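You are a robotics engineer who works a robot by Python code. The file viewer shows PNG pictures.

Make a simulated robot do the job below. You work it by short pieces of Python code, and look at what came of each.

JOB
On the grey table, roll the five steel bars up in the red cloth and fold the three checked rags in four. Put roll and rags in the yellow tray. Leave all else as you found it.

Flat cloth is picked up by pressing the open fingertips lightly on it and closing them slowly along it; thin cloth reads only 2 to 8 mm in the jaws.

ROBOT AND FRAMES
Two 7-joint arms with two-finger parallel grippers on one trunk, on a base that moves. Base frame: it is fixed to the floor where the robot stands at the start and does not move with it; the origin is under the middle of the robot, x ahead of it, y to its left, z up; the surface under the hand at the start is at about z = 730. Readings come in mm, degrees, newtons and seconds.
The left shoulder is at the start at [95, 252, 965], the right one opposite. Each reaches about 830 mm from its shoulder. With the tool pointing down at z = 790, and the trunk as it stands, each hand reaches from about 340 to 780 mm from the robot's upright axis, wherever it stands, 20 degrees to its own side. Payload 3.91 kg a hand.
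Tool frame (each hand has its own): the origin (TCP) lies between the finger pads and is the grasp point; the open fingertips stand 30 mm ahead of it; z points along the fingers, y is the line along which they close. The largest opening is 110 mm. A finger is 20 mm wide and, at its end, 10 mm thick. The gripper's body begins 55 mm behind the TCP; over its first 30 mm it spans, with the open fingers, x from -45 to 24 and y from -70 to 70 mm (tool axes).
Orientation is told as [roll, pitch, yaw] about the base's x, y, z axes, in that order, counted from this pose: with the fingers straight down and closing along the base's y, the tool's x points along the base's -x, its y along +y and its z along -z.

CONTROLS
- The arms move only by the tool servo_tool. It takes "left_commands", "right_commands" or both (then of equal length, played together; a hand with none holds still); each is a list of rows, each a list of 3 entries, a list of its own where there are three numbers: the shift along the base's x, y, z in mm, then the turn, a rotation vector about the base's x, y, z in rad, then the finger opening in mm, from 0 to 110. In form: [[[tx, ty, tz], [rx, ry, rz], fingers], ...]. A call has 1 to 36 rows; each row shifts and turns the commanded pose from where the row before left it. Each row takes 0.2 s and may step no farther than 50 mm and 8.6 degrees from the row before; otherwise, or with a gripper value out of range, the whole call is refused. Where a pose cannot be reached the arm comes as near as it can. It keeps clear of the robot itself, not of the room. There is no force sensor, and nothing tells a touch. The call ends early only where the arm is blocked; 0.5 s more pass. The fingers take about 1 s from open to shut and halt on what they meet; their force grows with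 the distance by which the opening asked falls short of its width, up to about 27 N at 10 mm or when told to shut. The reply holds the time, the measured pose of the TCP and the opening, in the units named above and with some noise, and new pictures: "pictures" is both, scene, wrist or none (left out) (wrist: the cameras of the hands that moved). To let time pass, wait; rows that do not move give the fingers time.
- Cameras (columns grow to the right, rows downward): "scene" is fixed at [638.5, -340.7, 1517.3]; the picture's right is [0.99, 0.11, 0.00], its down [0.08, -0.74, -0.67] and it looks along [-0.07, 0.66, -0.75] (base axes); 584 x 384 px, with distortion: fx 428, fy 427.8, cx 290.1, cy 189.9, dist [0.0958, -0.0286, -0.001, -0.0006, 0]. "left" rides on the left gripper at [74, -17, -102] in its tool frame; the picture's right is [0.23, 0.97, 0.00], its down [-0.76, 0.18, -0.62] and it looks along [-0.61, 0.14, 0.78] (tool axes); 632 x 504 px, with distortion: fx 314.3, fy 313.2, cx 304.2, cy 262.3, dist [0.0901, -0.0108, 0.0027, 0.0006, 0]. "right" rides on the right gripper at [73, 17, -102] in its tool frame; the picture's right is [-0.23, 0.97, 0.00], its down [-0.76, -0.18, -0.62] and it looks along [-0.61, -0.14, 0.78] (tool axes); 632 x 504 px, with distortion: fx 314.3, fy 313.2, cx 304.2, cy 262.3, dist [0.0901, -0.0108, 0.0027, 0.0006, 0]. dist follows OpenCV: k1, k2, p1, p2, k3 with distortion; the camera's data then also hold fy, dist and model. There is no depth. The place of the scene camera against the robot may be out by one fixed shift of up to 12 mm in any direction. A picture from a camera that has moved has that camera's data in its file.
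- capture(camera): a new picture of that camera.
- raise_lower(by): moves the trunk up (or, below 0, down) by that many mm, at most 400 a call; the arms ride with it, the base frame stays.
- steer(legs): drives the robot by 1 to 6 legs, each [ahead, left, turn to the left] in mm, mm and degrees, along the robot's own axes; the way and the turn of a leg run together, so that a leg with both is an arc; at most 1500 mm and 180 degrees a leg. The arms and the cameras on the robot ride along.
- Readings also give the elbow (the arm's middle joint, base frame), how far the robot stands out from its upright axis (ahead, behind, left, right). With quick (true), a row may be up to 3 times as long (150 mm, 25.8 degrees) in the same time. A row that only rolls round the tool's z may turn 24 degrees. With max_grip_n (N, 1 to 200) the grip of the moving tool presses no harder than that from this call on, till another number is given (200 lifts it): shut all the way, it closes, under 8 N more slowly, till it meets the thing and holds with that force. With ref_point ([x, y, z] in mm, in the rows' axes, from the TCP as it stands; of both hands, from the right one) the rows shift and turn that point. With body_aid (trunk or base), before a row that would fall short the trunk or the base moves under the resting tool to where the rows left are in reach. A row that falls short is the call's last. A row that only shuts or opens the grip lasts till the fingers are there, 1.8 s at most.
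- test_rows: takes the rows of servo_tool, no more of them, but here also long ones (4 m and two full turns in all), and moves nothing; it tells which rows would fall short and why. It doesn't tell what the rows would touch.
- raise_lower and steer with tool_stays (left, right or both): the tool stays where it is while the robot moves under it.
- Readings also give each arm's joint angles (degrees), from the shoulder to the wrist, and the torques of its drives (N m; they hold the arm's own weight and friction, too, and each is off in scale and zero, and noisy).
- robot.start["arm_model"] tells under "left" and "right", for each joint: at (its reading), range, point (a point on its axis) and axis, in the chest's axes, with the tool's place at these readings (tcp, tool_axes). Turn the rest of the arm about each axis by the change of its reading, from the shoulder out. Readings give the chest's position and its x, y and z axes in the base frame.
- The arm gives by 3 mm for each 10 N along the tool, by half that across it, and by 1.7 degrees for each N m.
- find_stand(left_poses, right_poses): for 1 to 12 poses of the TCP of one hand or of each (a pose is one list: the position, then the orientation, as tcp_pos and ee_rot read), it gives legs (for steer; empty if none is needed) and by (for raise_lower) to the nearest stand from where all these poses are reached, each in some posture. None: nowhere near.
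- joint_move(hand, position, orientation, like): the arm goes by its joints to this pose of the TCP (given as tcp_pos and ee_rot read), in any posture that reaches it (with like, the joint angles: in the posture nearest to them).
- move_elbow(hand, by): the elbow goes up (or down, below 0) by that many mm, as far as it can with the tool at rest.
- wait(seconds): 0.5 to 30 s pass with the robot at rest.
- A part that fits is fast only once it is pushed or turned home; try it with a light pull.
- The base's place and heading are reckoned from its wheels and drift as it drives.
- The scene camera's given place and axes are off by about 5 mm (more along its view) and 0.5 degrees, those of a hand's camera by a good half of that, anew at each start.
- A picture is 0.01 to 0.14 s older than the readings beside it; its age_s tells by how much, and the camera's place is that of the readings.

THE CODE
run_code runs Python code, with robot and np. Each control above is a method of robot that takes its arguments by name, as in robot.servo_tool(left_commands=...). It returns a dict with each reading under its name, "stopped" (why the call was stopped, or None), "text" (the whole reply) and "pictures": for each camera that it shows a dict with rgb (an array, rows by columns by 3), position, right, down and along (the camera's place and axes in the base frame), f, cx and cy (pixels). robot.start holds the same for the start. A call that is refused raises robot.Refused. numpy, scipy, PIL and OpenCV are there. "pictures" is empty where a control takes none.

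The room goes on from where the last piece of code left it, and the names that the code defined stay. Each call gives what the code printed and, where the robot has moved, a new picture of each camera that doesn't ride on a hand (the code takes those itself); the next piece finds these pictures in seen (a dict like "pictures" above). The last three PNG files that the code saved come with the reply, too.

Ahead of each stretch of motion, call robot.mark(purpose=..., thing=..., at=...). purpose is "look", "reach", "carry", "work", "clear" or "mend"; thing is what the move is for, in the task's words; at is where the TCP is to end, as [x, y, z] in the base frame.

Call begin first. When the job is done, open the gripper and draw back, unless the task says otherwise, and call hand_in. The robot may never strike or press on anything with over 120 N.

Request:
begin()

```text
The code runs in /workdir/runs/start0.
time: 0.0
left_tcp_pos: [362.1, 474.1, 895.9]
left_ee_rot: [0.2, 0.3, -0.5]
left_width: 110.1
left_joint angles: [7.8, 85.0, 56.0, 121.1, 100.2, -114.8, 29.3]
left_joint torques: [5.46, 11.37, 7.36, -0.95, 0.05, -0.04, -0.02]
left_elbow: [108.0, 585.8, 953.0]
right_tcp_pos: [427.7, 72.2, 990.9]
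right_ee_rot: [-0.4, -0.1, -0.2]
right_width: 110.1
right_joint angles: [139.4, -3.7, -64.6, 85.0, 100.6, -115.5, 93.9]
right_joint torques: [23.03, 1.42, 8.98, -0.69, -0.2, -0.01, -0.13]
right_elbow: [416.0, -204.0, 1045.0]
trunk travel left (down, up): [-224.0, 290.0]
robot x, y, heading: [-2.8, -2.3, 0.1]
stands out: [490.0, 320.0, 650.0, 310.0]
chest position: [79.1, -0.1, 977.8]
chest axes: [[0.7922, 0.0, -0.6103], [0.0, 1.0, 0.0], [0.6103, 0.0, 0.7922]]
at 0 s; pictures: scene
```

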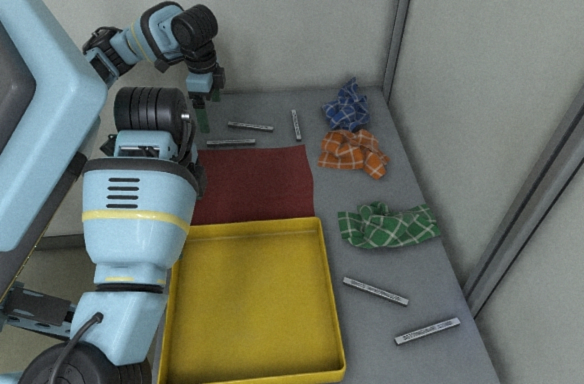

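```python
import numpy as np, cv2
from PIL import Image
print(robot.start.keys())
print(robot.start['arm_model'])
P={}
for c in ['scene','left','right']:
    r=robot.capture(camera=c)
    p=r['pictures'][c]; P[c]=p
    print(c,{k:v for k,v in p.items() if k!='rgb'})
    im=Image.fromarray(p['rgb'])
    im=im.resize((im.width*2,im.height*2),Image.LANCZOS)
    im.save(c+'.png')
print(r['text'])
```

```text
dict_keys(['stopped', 'text', 'time', 'left_tcp_pos', 'left_ee_rot', 'left_width', 'left_joint angles', 'left_joint torques', 'left_elbow', 'right_tcp_pos', 'right_ee_rot', 'right_width', 'right_joint angles', 'right_joint torques', 'right_elbow', 'trunk travel left (down, up)', 'robot x, y, heading', 'stands out', 'chest position', 'chest axes', 'pictures', 'arm_model'])
{'left': {'at': [7.79, 85.0, 56.02, 121.07, 100.2, -114.83, 29.3], 'range': [[-66.0, 170.0], [-23.0, 147.0], [-147.0, 147.0], [2.0, 144.0], [-164.0, 164.0], [-115.0, 115.0], [-172.0, 172.0]], 'point': [[20.0, 182.0, 0.0], [20.0, 252.0, 0.0], [21.2, 351.5, -8.6], [37.2, 585.7, -1.9], [80.9, 568.0, 89.4], [158.7, 473.5, 258.7], [192.1, 473.7, 214.9]], 'axis': [[0.0, -1.0, 0.0], [0.9908, 0.0, 0.1355], [-0.0118, -0.9962, 0.0864], [0.897, -0.0487, -0.4393], [-0.3724, 0.4522, -0.8105], [-0.3932, -0.8679, -0.3036], [-0.6066, -0.0032, 0.795]], 'slides': [False, False, False, False, False, False, False], 'tcp': [274.0, 474.1, 107.6], 'tool_axes': [[-0.795, 0.0085, -0.6066], [0.0048, 1.0, 0.0077], [0.6066, 0.0032, -0.795]]}, 'right': {'at': [139.39, -3.68, -64.62, 85.01, 100.62, -115.51, 93.86], 'range': [[-66.0, 170.0], [-23.0, 147.0], [-147.0, 147.0], [2.0, 144.0], [-164.0, 164.0], [-115.0, 115.0], [-172.0, 172.0]], 'point': [[20.0, -182.0, 0.0], [20.0, -252.0, 0.0], [84.9, -245.6, 75.6], [225.3, -203.6, 259.2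], [215.7, -115.2, 310.7], [151.9, 73.6, 373.3], [185.5, 73.2, 329.8]], 'axis': [[0.0, -1.0, 0.0], [0.7591, 0.0, -0.651], [0.6496, 0.0641, 0.7575], [-0.668, -0.4277, 0.609], [-0.3052, 0.9038, 0.3], [0.7902, 0.0646, 0.6094], [0.611, -0.0074, -0.7916]], 'slides': [False, False, False, False, False, False, False], 'tcp': [268.0, 72.2, 222.9], 'tool_axes': [[-0.7916, 0.0028, -0.6111], [0.0067, 1.0, -0.0042], [0.611, -0.0074, -0.7916]]}}
scene {'position': array([ 638.5, -340.7, 1517.3]), 'right': array([0.9941, 0.1085, 0.    ]), 'down': array([ 0.0808, -0.7408, -0.6669]), 'along': array([-0.0723,  0.6629, -0.7452]), 'f': 428.0, 'cx': 290.1, 'cy': 189.9, 'fy': 427.8, 'dist': array([ 0.0958, -0.0286, -0.001 , -0.0006,  0.    ]), 'model': 'radial', 'age_s': 0.029}
left {'position': array([288.1, 457.3, 999. ]), 'right': array([-0.219 ,  0.9757,  0.0043]), 'down': array([0.7666, 0.1693, 0.6193]), 'along': array([ 0.6036,  0.139 , -0.7851]), 'f': 314.3, 'cx': 304.2, 'cy': 262.3, 'fy': 313.2, 'dist': array([ 0.0901, -0.0108,  0.0027,  0.0006,  0.    ]), 'model': 'radial', 'age_s': 0.031}
right {'position': array([ 355.1,   90.8, 1091.9]), 'right': array([ 0.2297,  0.9732, -0.0074]), 'down': array([ 0.7612, -0.175 ,  0.6245]), 'along': array([ 0.6065, -0.1491, -0.7811]), 'f': 314.3, 'cx': 304.2, 'cy': 262.3, 'fy': 313.2, 'dist': array([ 0.0901, -0.0108,  0.0027,  0.0006,  0.    ]), 'model': 'radial', 'age_s': 0.048}
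taken
at 0 s; pictures: scene.png, left.png, right.png
```

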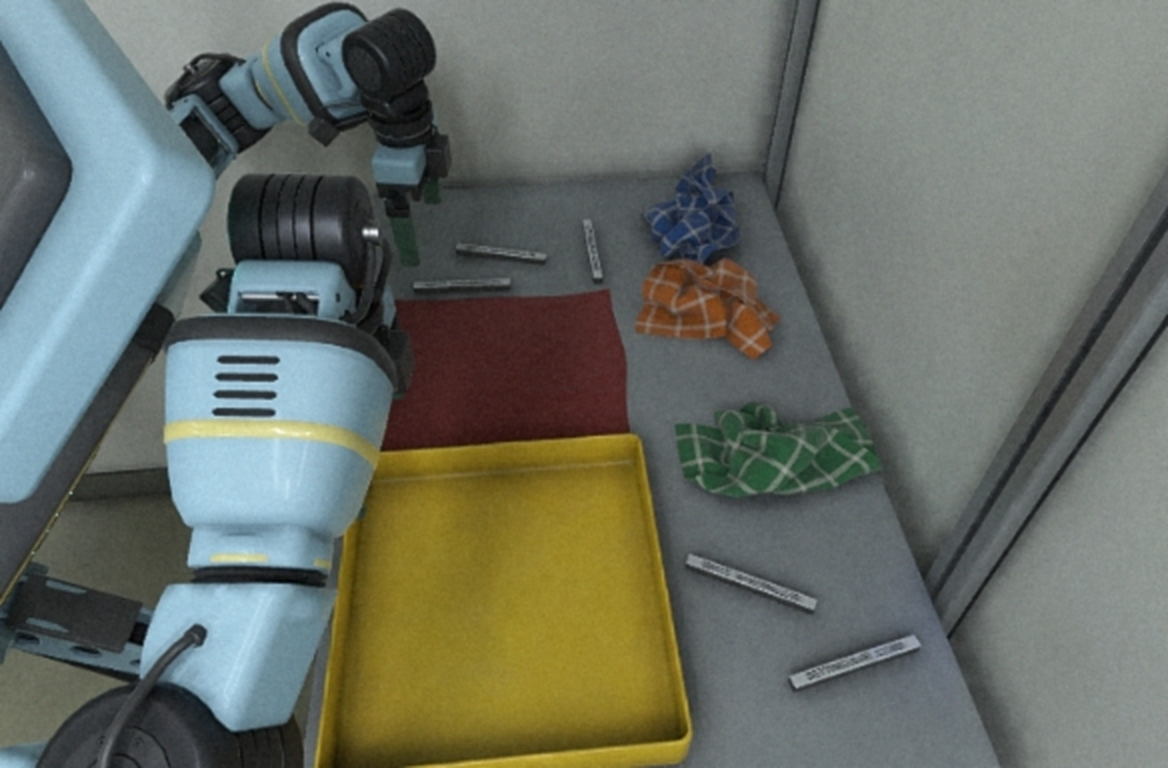

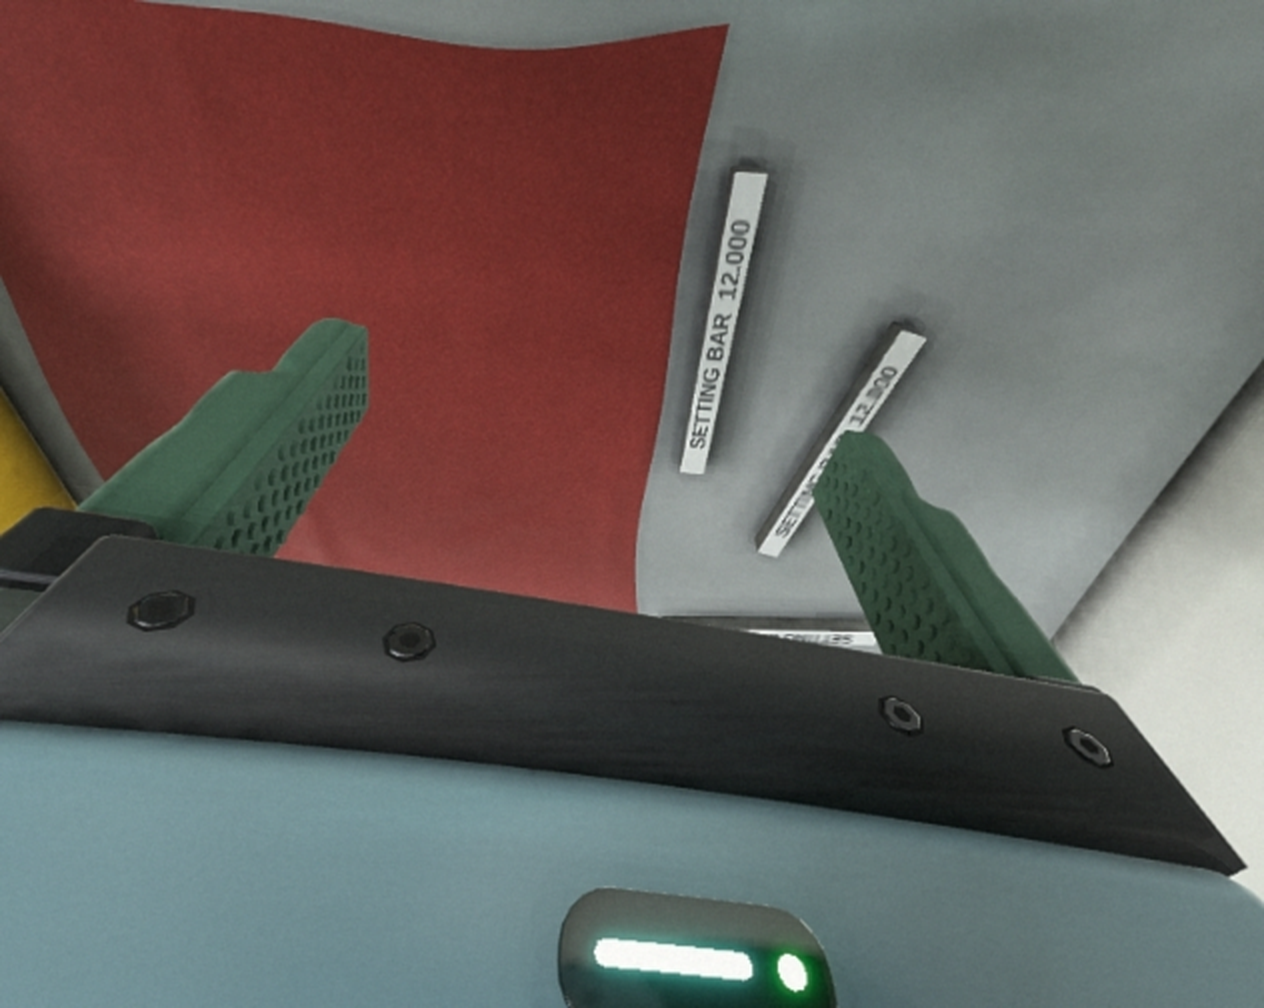

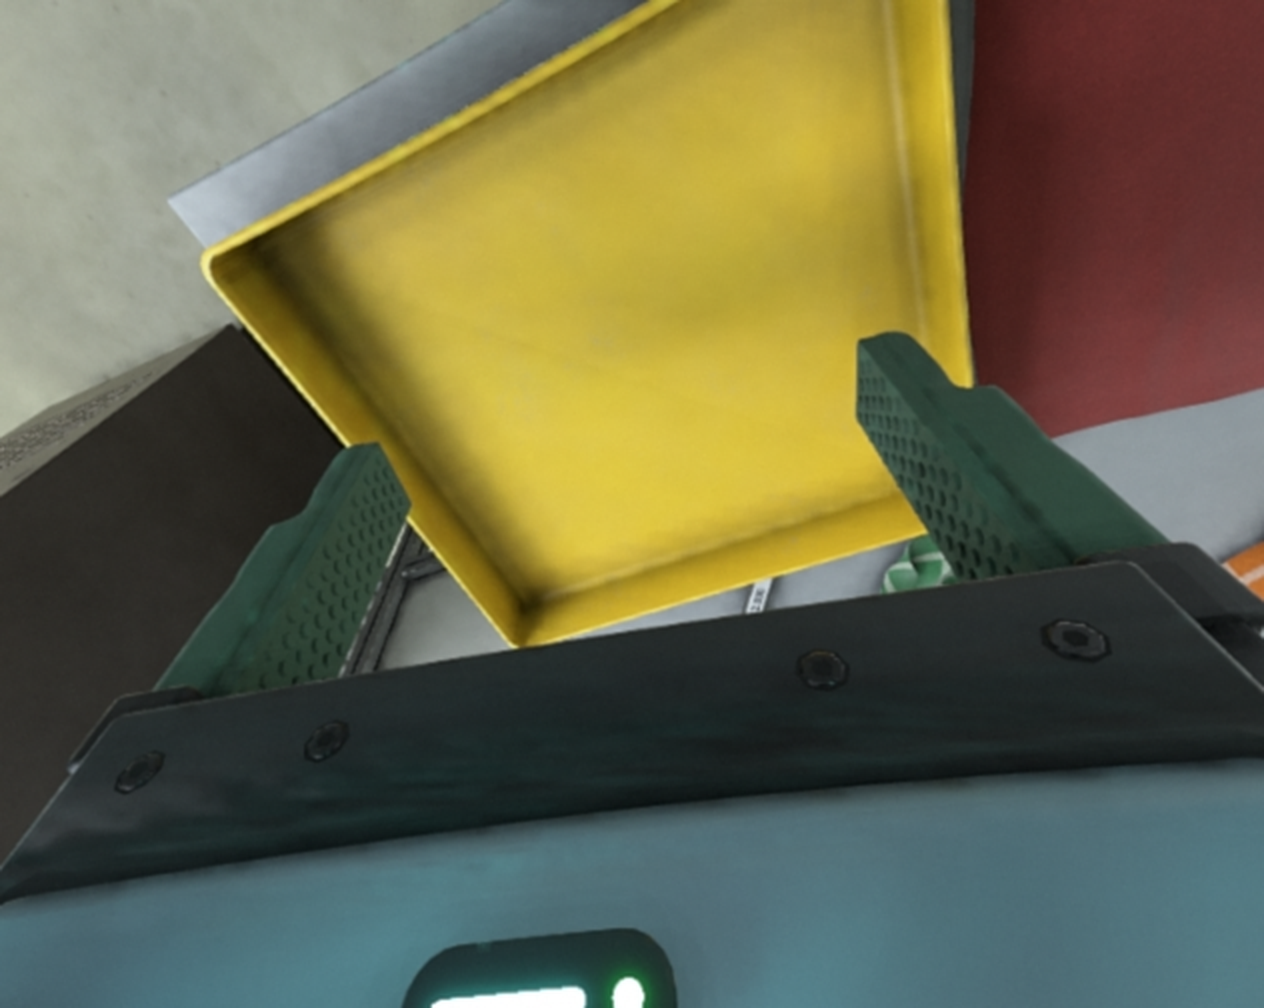

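```python
import numpy as np, cv2
from PIL import Image, ImageDraw
from scipy.spatial.transform import Rotation as Rot
def Kd(p):
    return np.array([[p['f'],0,p['cx']],[0,p.get('fy',p['f']),p['cy']],[0,0,1.]]), np.array(p.get('dist',[0,0,0,0,0]),float)
def camR(p):
    R=np.array([p['right'],p['down'],p['along']],float)
    u,s,vt=np.linalg.svd(R); return u@vt
def proj(p,X):
    X=np.asarray(X,float); sh=X.shape[:-1]
    Xc=(X.reshape(-1,3)-p['position'])@camR(p).T
    K,d=Kd(p)
    z=np.maximum(Xc[:,2],1e-3)
    x=Xc[:,0]/z;y=Xc[:,1]/z;r2=x*x+y*y
    f=1+d[0]*r2+d[1]*r2**2+d[4]*r2**3
    xd=x*f+2*d[2]*x*y+d[3]*(r2+2*x*x); yd=y*f+d[2]*(r2+2*y*y)+2*d[3]*x*y
    uv=np.stack([K[0,0]*xd+K[0,2],K[1,1]*yd+K[1,2]],-1)
    uv[(Xc[:,2]<1)|(r2>2.3)]=-1000
    return uv.reshape(sh+(2,))
def ray(p,uv):
    K,d=Kd(p)
    n=cv2.undistortPointsIter(np.array(uv,float).reshape(-1,1,2),K,d,None,None,(3,50,1e-9)).reshape(-1,2)
    v=np.c_[n,np.ones(len(n))]@camR(p)
    return v/np.linalg.norm(v,axis=1,keepdims=True)
def onz(p,uv,z):
    v=ray(p,uv); t=(z-p['position'][2])/v[:,2]
    o=p['position']+v*t[:,None]
    return o[0] if len(o)==1 else o
def tri(obs):
    A=np.zeros((3,3));b=np.zeros(3)
    for p,uv in obs:
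        v=ray(p,uv)[0];M=np.eye(3)-np.outer(v,v);A+=M;b+=M@p['position']
    X=np.linalg.solve(A,b)
    return X,[float(np.linalg.norm(np.cross(X-p['position'],ray(p,uv)[0]))) for p,uv in obs]
def ortho(p,x0,x1,y0,y1,z=730,s=1.0,grid=50,name=None,gain=1.0,marks=None):
    # x right, y up
    xs=np.arange(x0,x1,1/s); ys=np.arange(y1,y0,-1/s)
    X,Y=np.meshgrid(xs,ys)
    uv=proj(p,np.stack([X,Y,np.full_like(X,z)],-1)).astype(np.float32)
    im=cv2.remap(p['rgb'],uv[...,0],uv[...,1],cv2.INTER_CUBIC)
    im=np.clip(im.astype(float)*gain,0,255).astype(np.uint8)
    if grid:
        ov=im.copy()
        for x in range(int(np.ceil(x0/grid))*grid,int(x1),grid):
            c=int(round((x-x0)*s)); cv2.line(ov,(c,0),(c,im.shape[0]),(255,255,255),1)
        for y in range(int(np.ceil(y0/grid))*grid,int(y1),grid):
            c=int(round((y1-y)*s)); cv2.line(ov,(0,c),(im.shape[1],c),(255,255,255),1)
        im=cv2.addWeighted(ov,0.25,im,0.75,0)
        for x in range(int(np.ceil(x0/grid))*grid,int(x1),grid):
            c=int(round((x-x0)*s)); cv2.putText(im,str(x),(c+2,12),0,0.4,(255,255,0),1,cv2.LINE_AA)
        for y in range(int(np.ceil(y0/grid))*grid,int(y1),grid):
            c=int(round((y1-y)*s)); cv2.putText(im,str(y),(2,c-2),0,0.4,(0,255,255),1,cv2.LINE_AA)
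    if marks is not None:
        for m in marks:
            cv2.drawMarker(im,(int(round((m[0]-x0)*s)),int(round((y1-m[1])*s))),(255,0,255),cv2.MARKER_CROSS,10,1)
    if name: Image.fromarray(im).save(name)
    return im
def crop(p,box,k,name,gain=1.0):
    im=Image.fromarray(np.clip(p['rgb']*float(gain),0,255).astype(np.uint8)).crop(box); im=im.resize((int(im.width*k),int(im.height*k)),Image.BICUBIC); im.save(name); return im
def avg(cam,n=6):
    ps=[robot.capture(camera=cam)['pictures'][cam] for i in range(n)]
    p=dict(ps[-1]); p['rgb']=np.mean([q['rgb'] for q in ps],0).round().astype(np.uint8)
    for k in ['position','right','down','along']: p[k]=np.mean([q[k] for q in ps],0)
    return p
S0=avg('scene',10);L0=avg('left');R0=avg('right')
ortho(S0,200,1000,-200,900,s=1.1,name='a.png',gain=1.3)
ortho(L0,200,800,100,800,s=1.4,name='b.png')
ortho(R0,200,900,-300,500,s=1.2,name='c.png')
print(robot.capture(camera='scene')['text'])
```

```text
taken
at 0 s; pictures: a.png, b.png, c.png
```

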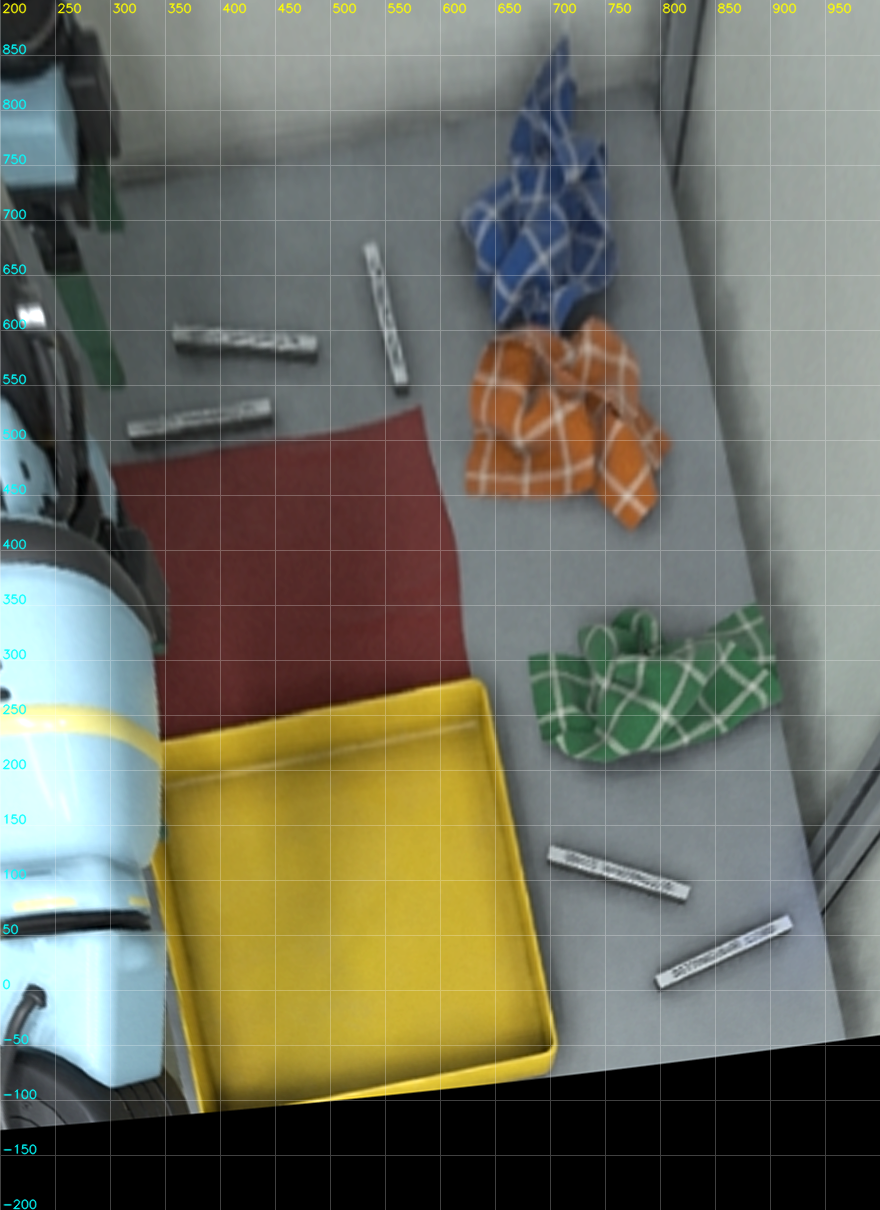

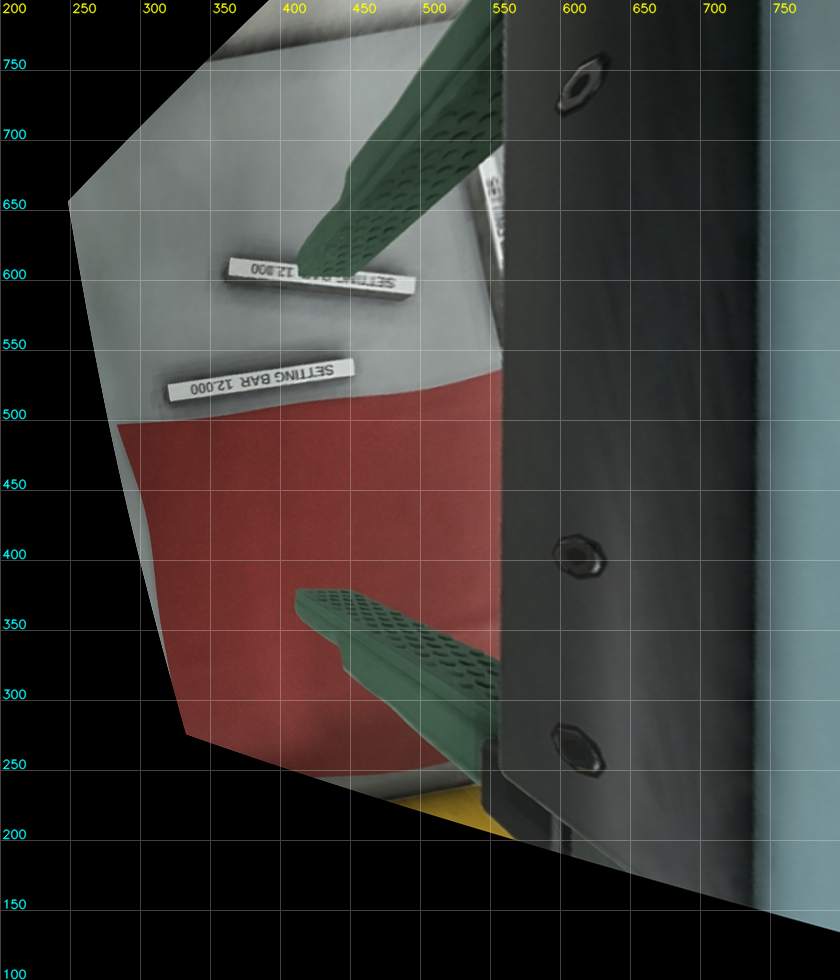

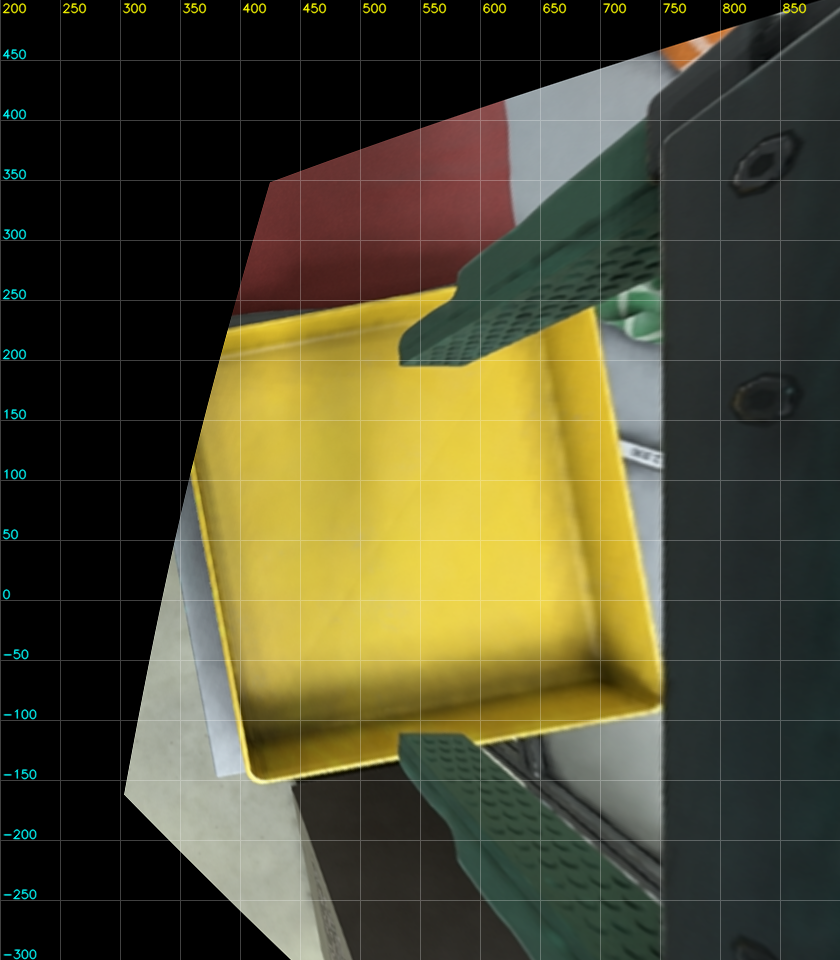

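```python
crop(S0,(300,60,460,260),6,'a.png',1.4)
crop(S0,(0,150,200,384),5,'b.png',1.5)
crop(R0,(0,0,316,400),3,'c.png',1.3)
print('wall foot',onz(S0,[(40,251),(84,248)],0))
print('table far edge',onz(S0,[(381,88),(440,236),(498,380)],730))
print('table left edge',onz(S0,[(225,94),(378,86)],730))
print('table near edge',onz(R0,[(84,101),(252,0)],730), onz(R0,[(103,124)],730))
r=robot.test_rows(left_commands=[[[100,0,-100],[0,0,0],50]]); print(r['text']); print({k:v for k,v in r.items() if k not in('text',)})
r=robot.test_rows(right_commands=[[[430,-40,-230],[0,0,0],50]]); print(r['text'])
r=robot.find_stand(left_poses=[[690,700,770,0,0,10]],right_poses=[[860,35,760,0,0,10]]); print(r['text'])
print([m for m in dir(robot) if not m.startswith('_')])
```

```text
wall foot [[-493.28793126  561.8303813     0.        ]
 [-325.72677175  592.90566683    0.        ]]
table far edge [[796.26654051 811.60141936 730.        ]
 [909.11898668 258.67539549 730.        ]
 [966.61919919 -39.50684816 730.        ]]
table left edge [[321.43941966 729.54510298 730.        ]
 [787.31494933 821.31682218 730.        ]]
table near edge [[ 381.82525226 -146.89859574  730.        ]
 [ 344.32028535   44.51639132  730.        ]] [ 404.5647351  -142.69322952  730.        ]
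every row is in reach
{'stopped': None, 'every row is in reach': '', 'pictures': {}}
right hand would fall short: row 1 (row 1: the arm would meet the robot's body; short by 269.0 mm and 0.0 degrees; no clear posture reaches the last pose from here; it does with the base 300.0 mm ahead and 0.0 to the left; with body_aid the robot looks for a place from which the rows are in reach)
legs: [[225.0, 225.0, 0.0], [0.0, 0.0, 15.0]]
by: 0.0
['Refused', 'start']
at 0 s; pictures: scene, a.png, b.png, c.png
```

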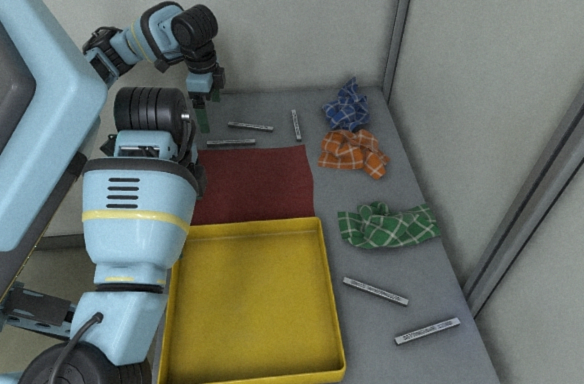

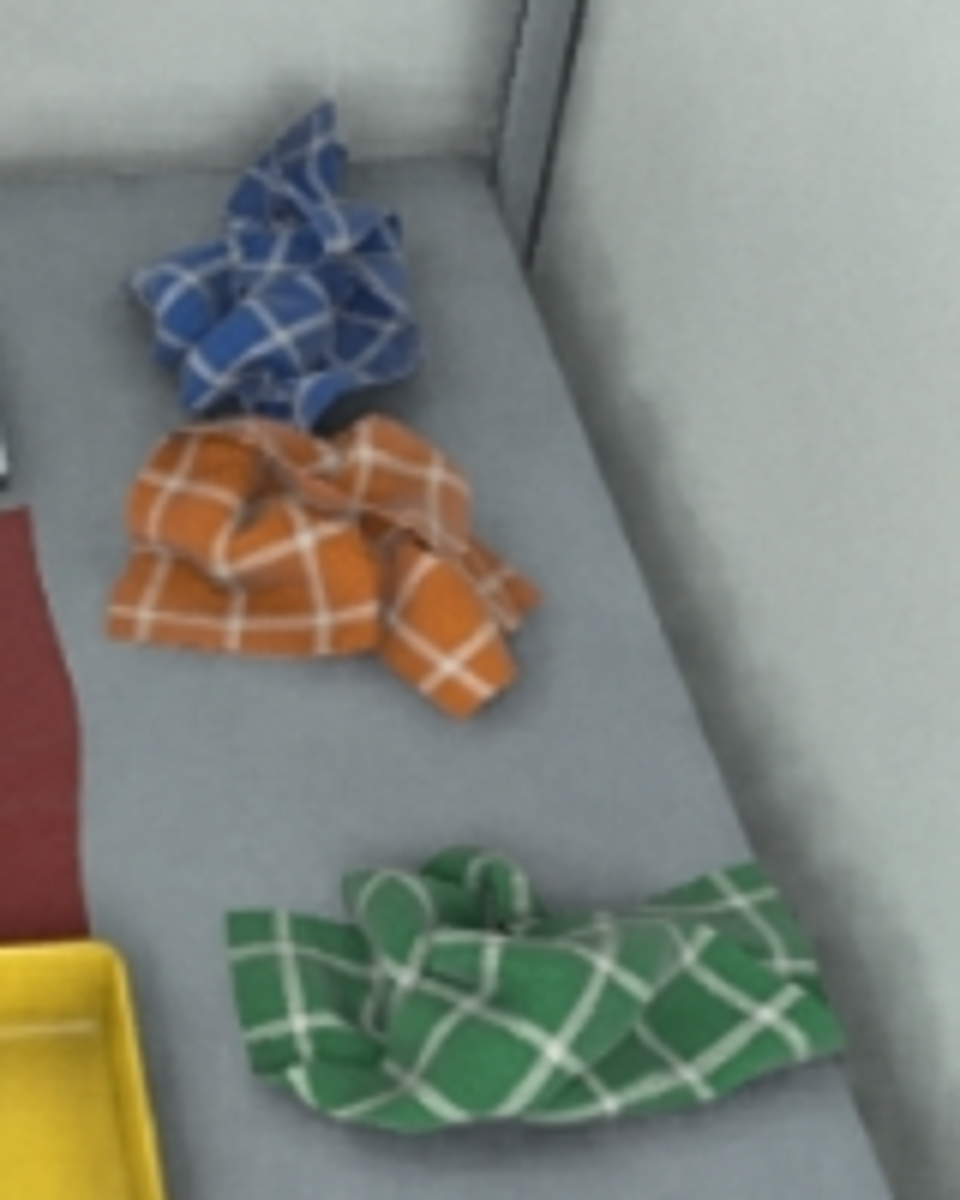

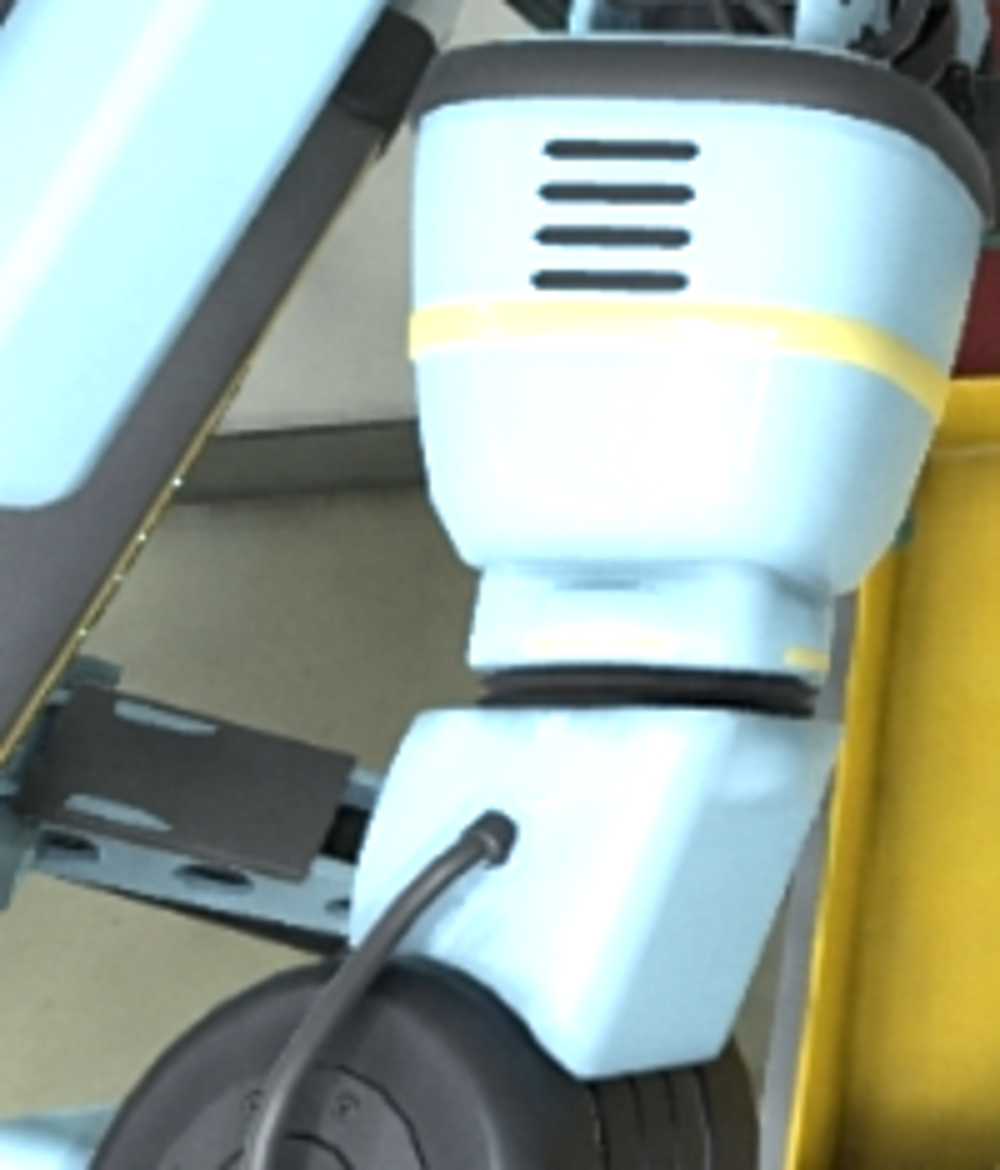

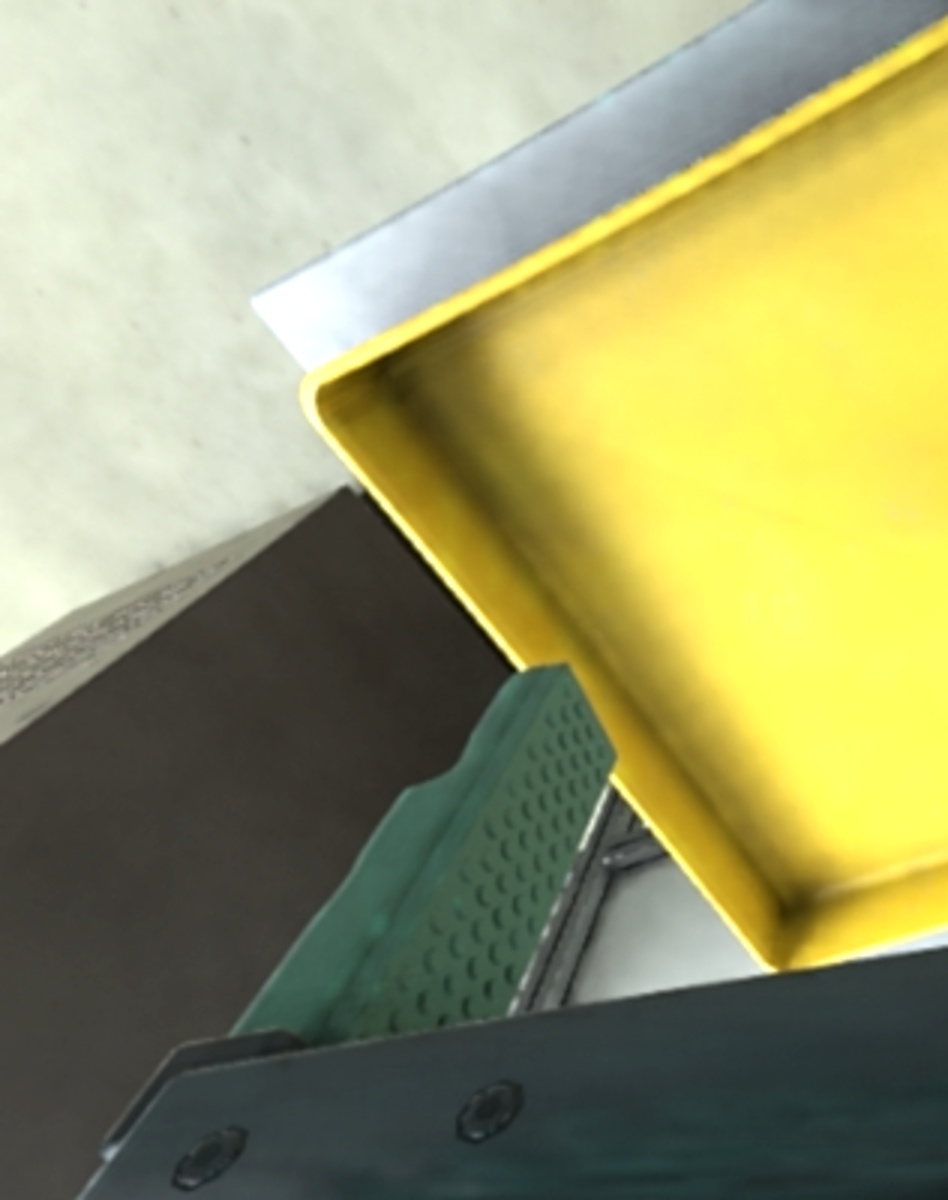

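```python
from scipy.optimize import least_squares
AM=robot.start['arm_model']
A=np.radians(11.2); Tm=np.array([[np.cos(A),-np.sin(A),0],[np.sin(A),np.cos(A),0],[0,0,1]])
def B(u,v,z=0): return Tm@np.array([u,v,z],float)
def U(p): 
    p=np.asarray(p,float); return p@Tm
R_DOWN=np.diag([-1.,1,-1])
def rpy2R(e): return Rot.from_euler('xyz',e,degrees=True).as_matrix()@R_DOWN
def R2rpy(R): return Rot.from_matrix(R@R_DOWN).as_euler('xyz',degrees=True)
def rod(a,t):
    K=np.array([[0,-a[2],a[1]],[a[2],0,-a[0]],[-a[1],a[0],0]]); return np.eye(3)+np.sin(t)*K+(1-np.cos(t))*K@K
for h in AM:
    m=AM[h]; m['P']=np.array(m['point']); m['A']=np.array(m['axis']); m['A']/=np.linalg.norm(m['A'],axis=1,keepdims=True); m['q0']=np.array(m['at']); m['rg']=np.array(m['range'])
def fk(h,q,ch):
    m=AM[h]; R=ch[1].copy(); t=ch[0].copy(); pts=[];axs=[]
    for i in range(7):
        pts.append(R@m['P'][i]+t); axs.append(R@m['A'][i])
        Ri=rod(m['A'][i],np.radians(q[i]-m['q0'][i]))
        t=t+R@(m['P'][i]-Ri@m['P'][i]); R=R@Ri
    return R@np.array(m['tcp'])+t, R@np.array(m['tool_axes']).T, np.array(pts), np.array(axs)
def chest(r): return (np.array(r['chest position'],float),np.array(r['chest axes'],float).T)
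st=robot.start; ch0=chest(st)
for h in AM:
    p,R,pts,ax=fk(h,AM[h]['q0'],ch0); print(h,p.round(1),R2rpy(R).round(1),pts.round(0).tolist())
def ik(h,p,R,ch,q0,w=0.02,qref=None,it=60,margin=3):
    m=AM[h]; q=np.array(q0,float); lo=m['rg'][:,0]+margin; hi=m['rg'][:,1]-margin
    q=np.clip(q,lo,hi)
    for k in range(it):
        pp,RR,pts,ax=fk(h,q,ch)
        e=np.r_[(p-pp)/300,Rot.from_matrix(R@RR.T).as_rotvec()]
        if np.abs(e).max()<3e-4 and (qref is None or k>25): break
        J=np.vstack([np.cross(ax,pp-pts).T/300,ax.T])
        free=np.ones(7,bool)
        for _ in range(3):
            Jf=J*free
            Ji=Jf.T@np.linalg.inv(Jf@Jf.T+1e-3*np.eye(6))
            dq=Ji@e
            if qref is not None and k<25: dq+=free*((np.eye(7)-Ji@Jf)@(np.radians(qref-q)*free))*0.3
            qn=q+np.degrees(dq)
            bad=((qn<lo)&(q<=lo+1e-6))|((qn>hi)&(q>=hi-1e-6))
            if not (bad&free).any(): break
            free&=~bad
        s=min(1,0.35/max(np.abs(dq).max(),1e-9))
        q=np.clip(q+np.degrees(dq)*s,lo,hi)
    pp,RR,pts,ax=fk(h,q,ch)
    return q,np.linalg.norm(p-pp),np.degrees(np.linalg.norm(Rot.from_matrix(R@RR.T).as_rotvec())),pts
def allik(h,p,R,ch,n=30,seed=0):
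    rng=np.random.default_rng(seed); out=[]
    rg=AM[h]['rg']
    for i in range(n):
        q,ep,er,pts=ik(h,p,R,ch,rng.uniform(rg[:,0],rg[:,1]))
        if ep<1 and er<0.5: out.append((q,pts))
    return out
np.set_printoptions(suppress=True,precision=1,linewidth=160)
for h,p,e in [('left',[520,330,760],[0,0,-45]),('right',[520,-130,760],[0,0,45])]:
    s=allik(h,np.array(p,float),rpy2R(e),ch0,50)
    for q,pts in sorted(s,key=lambda a:a[1][3][2]): print(h,q,pts[3])
```

```text
left [361.8 474.  895.8] [ 0.2  0.3 -0.5] [[95.0, 182.0, 966.0], [95.0, 252.0, 966.0], [91.0, 351.0, 958.0], [107.0, 586.0, 954.0], [198.0, 568.0, 999.0], [363.0, 473.0, 1086.0], [362.0, 474.0, 1031.0]]
right [427.4  72.1 990.8] [-0.4 -0.1 -0.2] [[95.0, -182.0, 966.0], [95.0, -252.0, 966.0], [192.0, -246.0, 986.0], [416.0, -204.0, 1046.0], [440.0, -115.0, 1092.0], [427.0, 74.0, 1181.0], [427.0, 73.0, 1126.0]]
left [  89.7   51.6  -41.7  106.3   71.8 -111.4   -3.5] [284.2 500.3 846.8]
left [109.   59.3 -68.7 106.3  82.4 -97.5  -0.3] [282.4 523.7 914. ]
left [-63.  119.6 100.9 106.3  85.5 -93.    0.2] [282.6 526.8 936.2]
left [-62.8 119.6 100.7 106.3  85.5 -92.9   0.2] [282.6 526.8 936.7]
left [126.9  60.8 -91.7 106.3  89.  -87.8   0.5] [283.4 527.8 962.3]
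left [ 149.2   57.4 -120.8  106.3   97.8  -75.1   -0.3] [ 287.4  518.5 1025.2]
left [ 152.8   56.1 -125.8  106.3   99.6  -72.6   -0.7] [ 288.5  514.7 1037.2]
left [-12.  134.5  30.4 106.3 112.1 -57.8  -5.3] [ 297.6  478.6 1104.1]
left [ -8.5 139.4  23.5 106.3 117.8 -52.4  -8.3] [ 302.   459.2 1126.3]
left [ -6.6 143.4  18.8 106.3 -57.1  48.5 168.7] [ 305.6  442.5 1141.5]
left [ -6.4 143.8  18.3 106.3 -56.6  48.1 168.3] [ 306.   440.7 1143. ]
left [ -6.4 143.9  18.2 106.3 -56.5  48.  168.3] [ 306.   440.4 1143.2]
left [ -6.3 144.   18.1 106.3 123.6 -47.9 -11.8] [ 306.2  440.  1143.6]
left [ -6.3 144.   18.1 106.3 123.6 -47.9 -11.8] [ 306.2  440.  1143.6]
left [ -6.3 144.   18.1 106.3 123.6 -47.9 -11.8] [ 306.2  440.  1143.6]
left [ -6.3 144.   18.1 106.3 -56.4  47.9 168.2] [ 306.1  440.  1143.6]
right [ 101.5   27.4  -58.9  103.8   70.5 -112.    21.2] [ 377.7 -382.6  844.3]
right [ 101.7   27.5  -59.2  103.8 -109.4  111.8 -158.7] [ 377.8 -383.1  845.1]
right [ 102.5   27.9  -60.3  103.8   71.4 -111.    21.6] [ 378.5 -385.   849.1]
right [ 103.5   28.4  -61.6  103.8 -107.7  109.9 -158. ] [ 379.4 -387.4  854. ]
right [ 103.7   28.5  -61.8  103.8 -107.6  109.8 -158. ] [ 379.5 -387.7  854.6]
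right [ 109.6   30.8  -69.7  103.8   77.3 -103.9   23.7] [ 383.7 -398.6  882.9]
right [ 110.9   31.2  -71.3  103.8 -101.8  102.7 -156.1] [ 384.4 -400.4  888.7]
right [122.8  33.2 -86.5 103.8  86.3 -91.8  25.4] [ 388.9 -409.3  942.5]
right [ 145.9   29.2 -116.2  103.8  102.2  -70.2   23.8] [ 387.5 -390.8 1048.3]
right [ 146.5   28.9 -117.   103.8  102.7  -69.6   23.7] [ 387.3 -389.6 1051.2]
right [ 160.7   19.1 -137.   103.8  -61.3   53.1 -163.3] [ 376.  -341.4 1122.8]
right [ 163.4   16.2 -141.1  103.8  123.3  -49.6   13.9] [ 372.3 -326.6 1136.5]
at 0 s; pictures: none, as the robot has not moved
```

```python
H=('left','right')
last=robot.start
cmd={h:[np.array(last[h+'_tcp_pos'],float),rpy2R(last[h+'_ee_rot']),110.0] for h in H}
def upd(r):
    global last
    if 'left_tcp_pos' in r: last=r
def sync(hs=H):
    for h in hs:
        cmd[h][0]=np.array(last[h+'_tcp_pos'],float); cmd[h][1]=rpy2R(last[h+'_ee_rot'])
def Rz(d): return Rot.from_euler('z',d,degrees=True).as_matrix()
def RT(yaw,tilt=0,tdir=0):
    # yaw in table frame; tilt: fingers point toward table direction tdir by tilt degrees
    d=np.radians(tdir)+A; ax=np.array([np.sin(d),-np.cos(d),0])
    return rod(ax,np.radians(tilt))@Rz(yaw+np.degrees(A))@R_DOWN
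def slerp(R0,R1,t): return Rot.from_rotvec(Rot.from_matrix(R1@R0.T).as_rotvec()*t).as_matrix()@R0
def ang(R0,R1): return np.degrees(np.linalg.norm(Rot.from_matrix(R1@R0.T).as_rotvec()))
def path(h,wps,start=None,step=40,astep=8.0):
    # wps: (pos,R,width[,n rows]); returns list of absolute poses, one a row
    p,R,w=start or cmd[h]; out=[]
    for wp in wps:
        p1=p if wp[0] is None else np.array(wp[0],float); R1=R if wp[1] is None else wp[1]; w1=w if wp[2] is None else wp[2]
        n=max(1,int(np.ceil(np.linalg.norm(p1-p)/step)),int(np.ceil(ang(R,R1)/astep)))
        if len(wp)>3: n=max(wp[3],int(np.ceil(np.linalg.norm(p1-p)/49)),int(np.ceil(ang(R,R1)/8.5)),1)
        for i in range(1,n+1): out.append((p+(p1-p)*i/n,slerp(R,R1,i/n),w+(w1-w)*i/n))
        p,R,w=p1,R1,w1
    return out
def bez(h,ctrl,R1=None,w1=None,n=None,start=None,step=42,astep=8.0,rot_end=1.0,rot_start=0.0,w_start=0.0,w_end=1.0):
    # smooth curve from the present pose over control points (clamped B-spline), equal steps
    from scipy.interpolate import BSpline
    p,R,w=start or cmd[h]; R1=R if R1 is None else R1; w1=w if w1 is None else w1
    C=np.array([p]+[np.array(c,float) for c in ctrl]); k=min(2,len(C)-1)
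    t=np.r_[[0]*k,np.linspace(0,1,len(C)-k+1),[1]*k]
    Q=BSpline(t,C,k)(np.linspace(0,1,400)); s=np.r_[0,np.cumsum(np.linalg.norm(np.diff(Q,axis=0),axis=1))]
    nn=max(1,int(np.ceil(s[-1]/step)),int(np.ceil(ang(R,R1)/astep/(rot_end-rot_start))))
    if n: nn=max(n,int(np.ceil(s[-1]/49)),int(np.ceil(ang(R,R1)/8.5/(rot_end-rot_start))))
    out=[]
    for i in range(1,nn+1):
        f=i/nn; pp=np.array([np.interp(f*s[-1],s,Q[:,j]) for j in range(3)])
        out.append((pp,slerp(R,R1,np.clip((f-rot_start)/(rot_end-rot_start),0,1)),w+(w1-w)*np.clip((f-w_start)/(w_end-w_start),0,1)))
    return out
def rows(h,poses,start=None):
    p,R,w=start or cmd[h]; out=[]
    for p1,R1,w1 in poses:
        out.append([[float(x) for x in p1-p],[float(x) for x in Rot.from_matrix(R1@R.T).as_rotvec()],float(np.clip(w1,0,110))]); p,R=p1,R1
    return out
def pad(ps):
    n=max(len(v) for v in ps.values())
    return {h:list(v)+[v[-1]]*(n-len(v)) for h,v in ps.items()}
def simarm(h,poses,q=None,ch=None,verbose=True):
    q=np.array(last[h+'_joint angles']) if q is None else q; ch=ch or chest(last); E=[];err=0;mm=1e9;Q=[]
    for p,R,w in poses:
        q,ep,er,pts=ik(h,p,R,ch,q,margin=0.5); E.append(U(pts[3])); err=max(err,ep+er*3); Q.append(q)
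    E=np.array(E)
    if verbose: print(' sim',h,'q end',q,'elbow end',E[-1],'max v %.0f min z %.0f err %.1f'%(E[:,1].max(),E[:,2].min(),err))
    return q,E,err
def test(left=None,right=None):
    ps=pad({h:v for h,v in (('left',left),('right',right)) if v})
    for h in ps: simarm(h,ps[h])
    n=len(next(iter(ps.values())))
    if n>36: ps={h:[v[i] for i in np.linspace(0,n-1,36).round().astype(int)] for h,v in ps.items()}
    r=robot.test_rows(**{h+'_commands':rows(h,ps[h]) for h in ps}); print(' test',n,'rows:',r['text']); return 'every row' in r['text']
def show(hs=H):
    for h in hs:
        p=np.array(last[h+'_tcp_pos'])
        print(h,'uvz',U(p),'err',U(p-cmd[h][0]),'%.1fdeg'%ang(cmd[h][1],rpy2R(last[h+'_ee_rot'])),'w',last[h+'_width'],'q',np.array(last[h+'_joint angles']),'elb',U(last[h+'_elbow']),'tq',last[h+'_joint torques'][:4])
def go(left=None,right=None,quiet=False,**kw):
    ps=pad({h:v for h,v in (('left',left),('right',right)) if v})
    n=len(next(iter(ps.values())))
    k=int(np.ceil(n/36)); m=int(np.ceil(n/k))
    for i in range(0,n,m):
        r=robot.servo_tool(**{h+'_commands':rows(h,ps[h][i:i+m]) for h in ps},**kw); upd(r)
        for h in ps: cmd[h]=[np.array(x) if j<2 else float(x) for j,x in enumerate(ps[h][min(i+m,n)-1])]
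        if r['stopped']:
            print('STOPPED',r['stopped']); print(r['text']); show(ps.keys()); sync(ps.keys()); raise RuntimeError('stopped')
    if not quiet: print('t',r['time']); show(ps.keys())
    return r
def mark(purpose,thing,at): robot.mark(purpose=purpose,thing=thing,at=[float(x) for x in at])
def orthoT(p,u0,u1,v0,v1,z=730,s=1.0,grid=50,name=None,gain=1.0,marks=None):
    q=dict(p)
    for k in ['position','right','down','along']: q[k]=U(p[k])
    return ortho(q,u0,u1,v0,v1,z,s,grid,name,gain,marks)
def save(p,name,k=2,gain=1.0): crop(p,(0,0,p['rgb'].shape[1],p['rgb'].shape[0]),k,name,gain)
orthoT(S0,330,960,-230,700,s=1.4,name='a.png',gain=1.3)
orthoT(L0,330,750,130,700,s=2,name='b.png')
pr=path('right',[([300,-200,900],Rz(65)@R_DOWN,110)])
test(right=pr)
```

```text
sim right q end [ 120.8   44.6  -49.4  143.5  118.6 -114.5   38.7] elbow end [ 250.5 -528.4  955.2] max v -313 min z 955 err 13.2
 test 9 rows: right hand would fall short: row 4, 5, 6, 7, 8, 9 (row 4: the arm would meet the robot's body; short by 35.0 mm and 7.0 degrees; the last pose is in reach with the trunk moved by -200.0 mm; with body_aid the robot looks for a place from which the rows are in reach)
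at 0 s; pictures: scene, a.png, b.png
```

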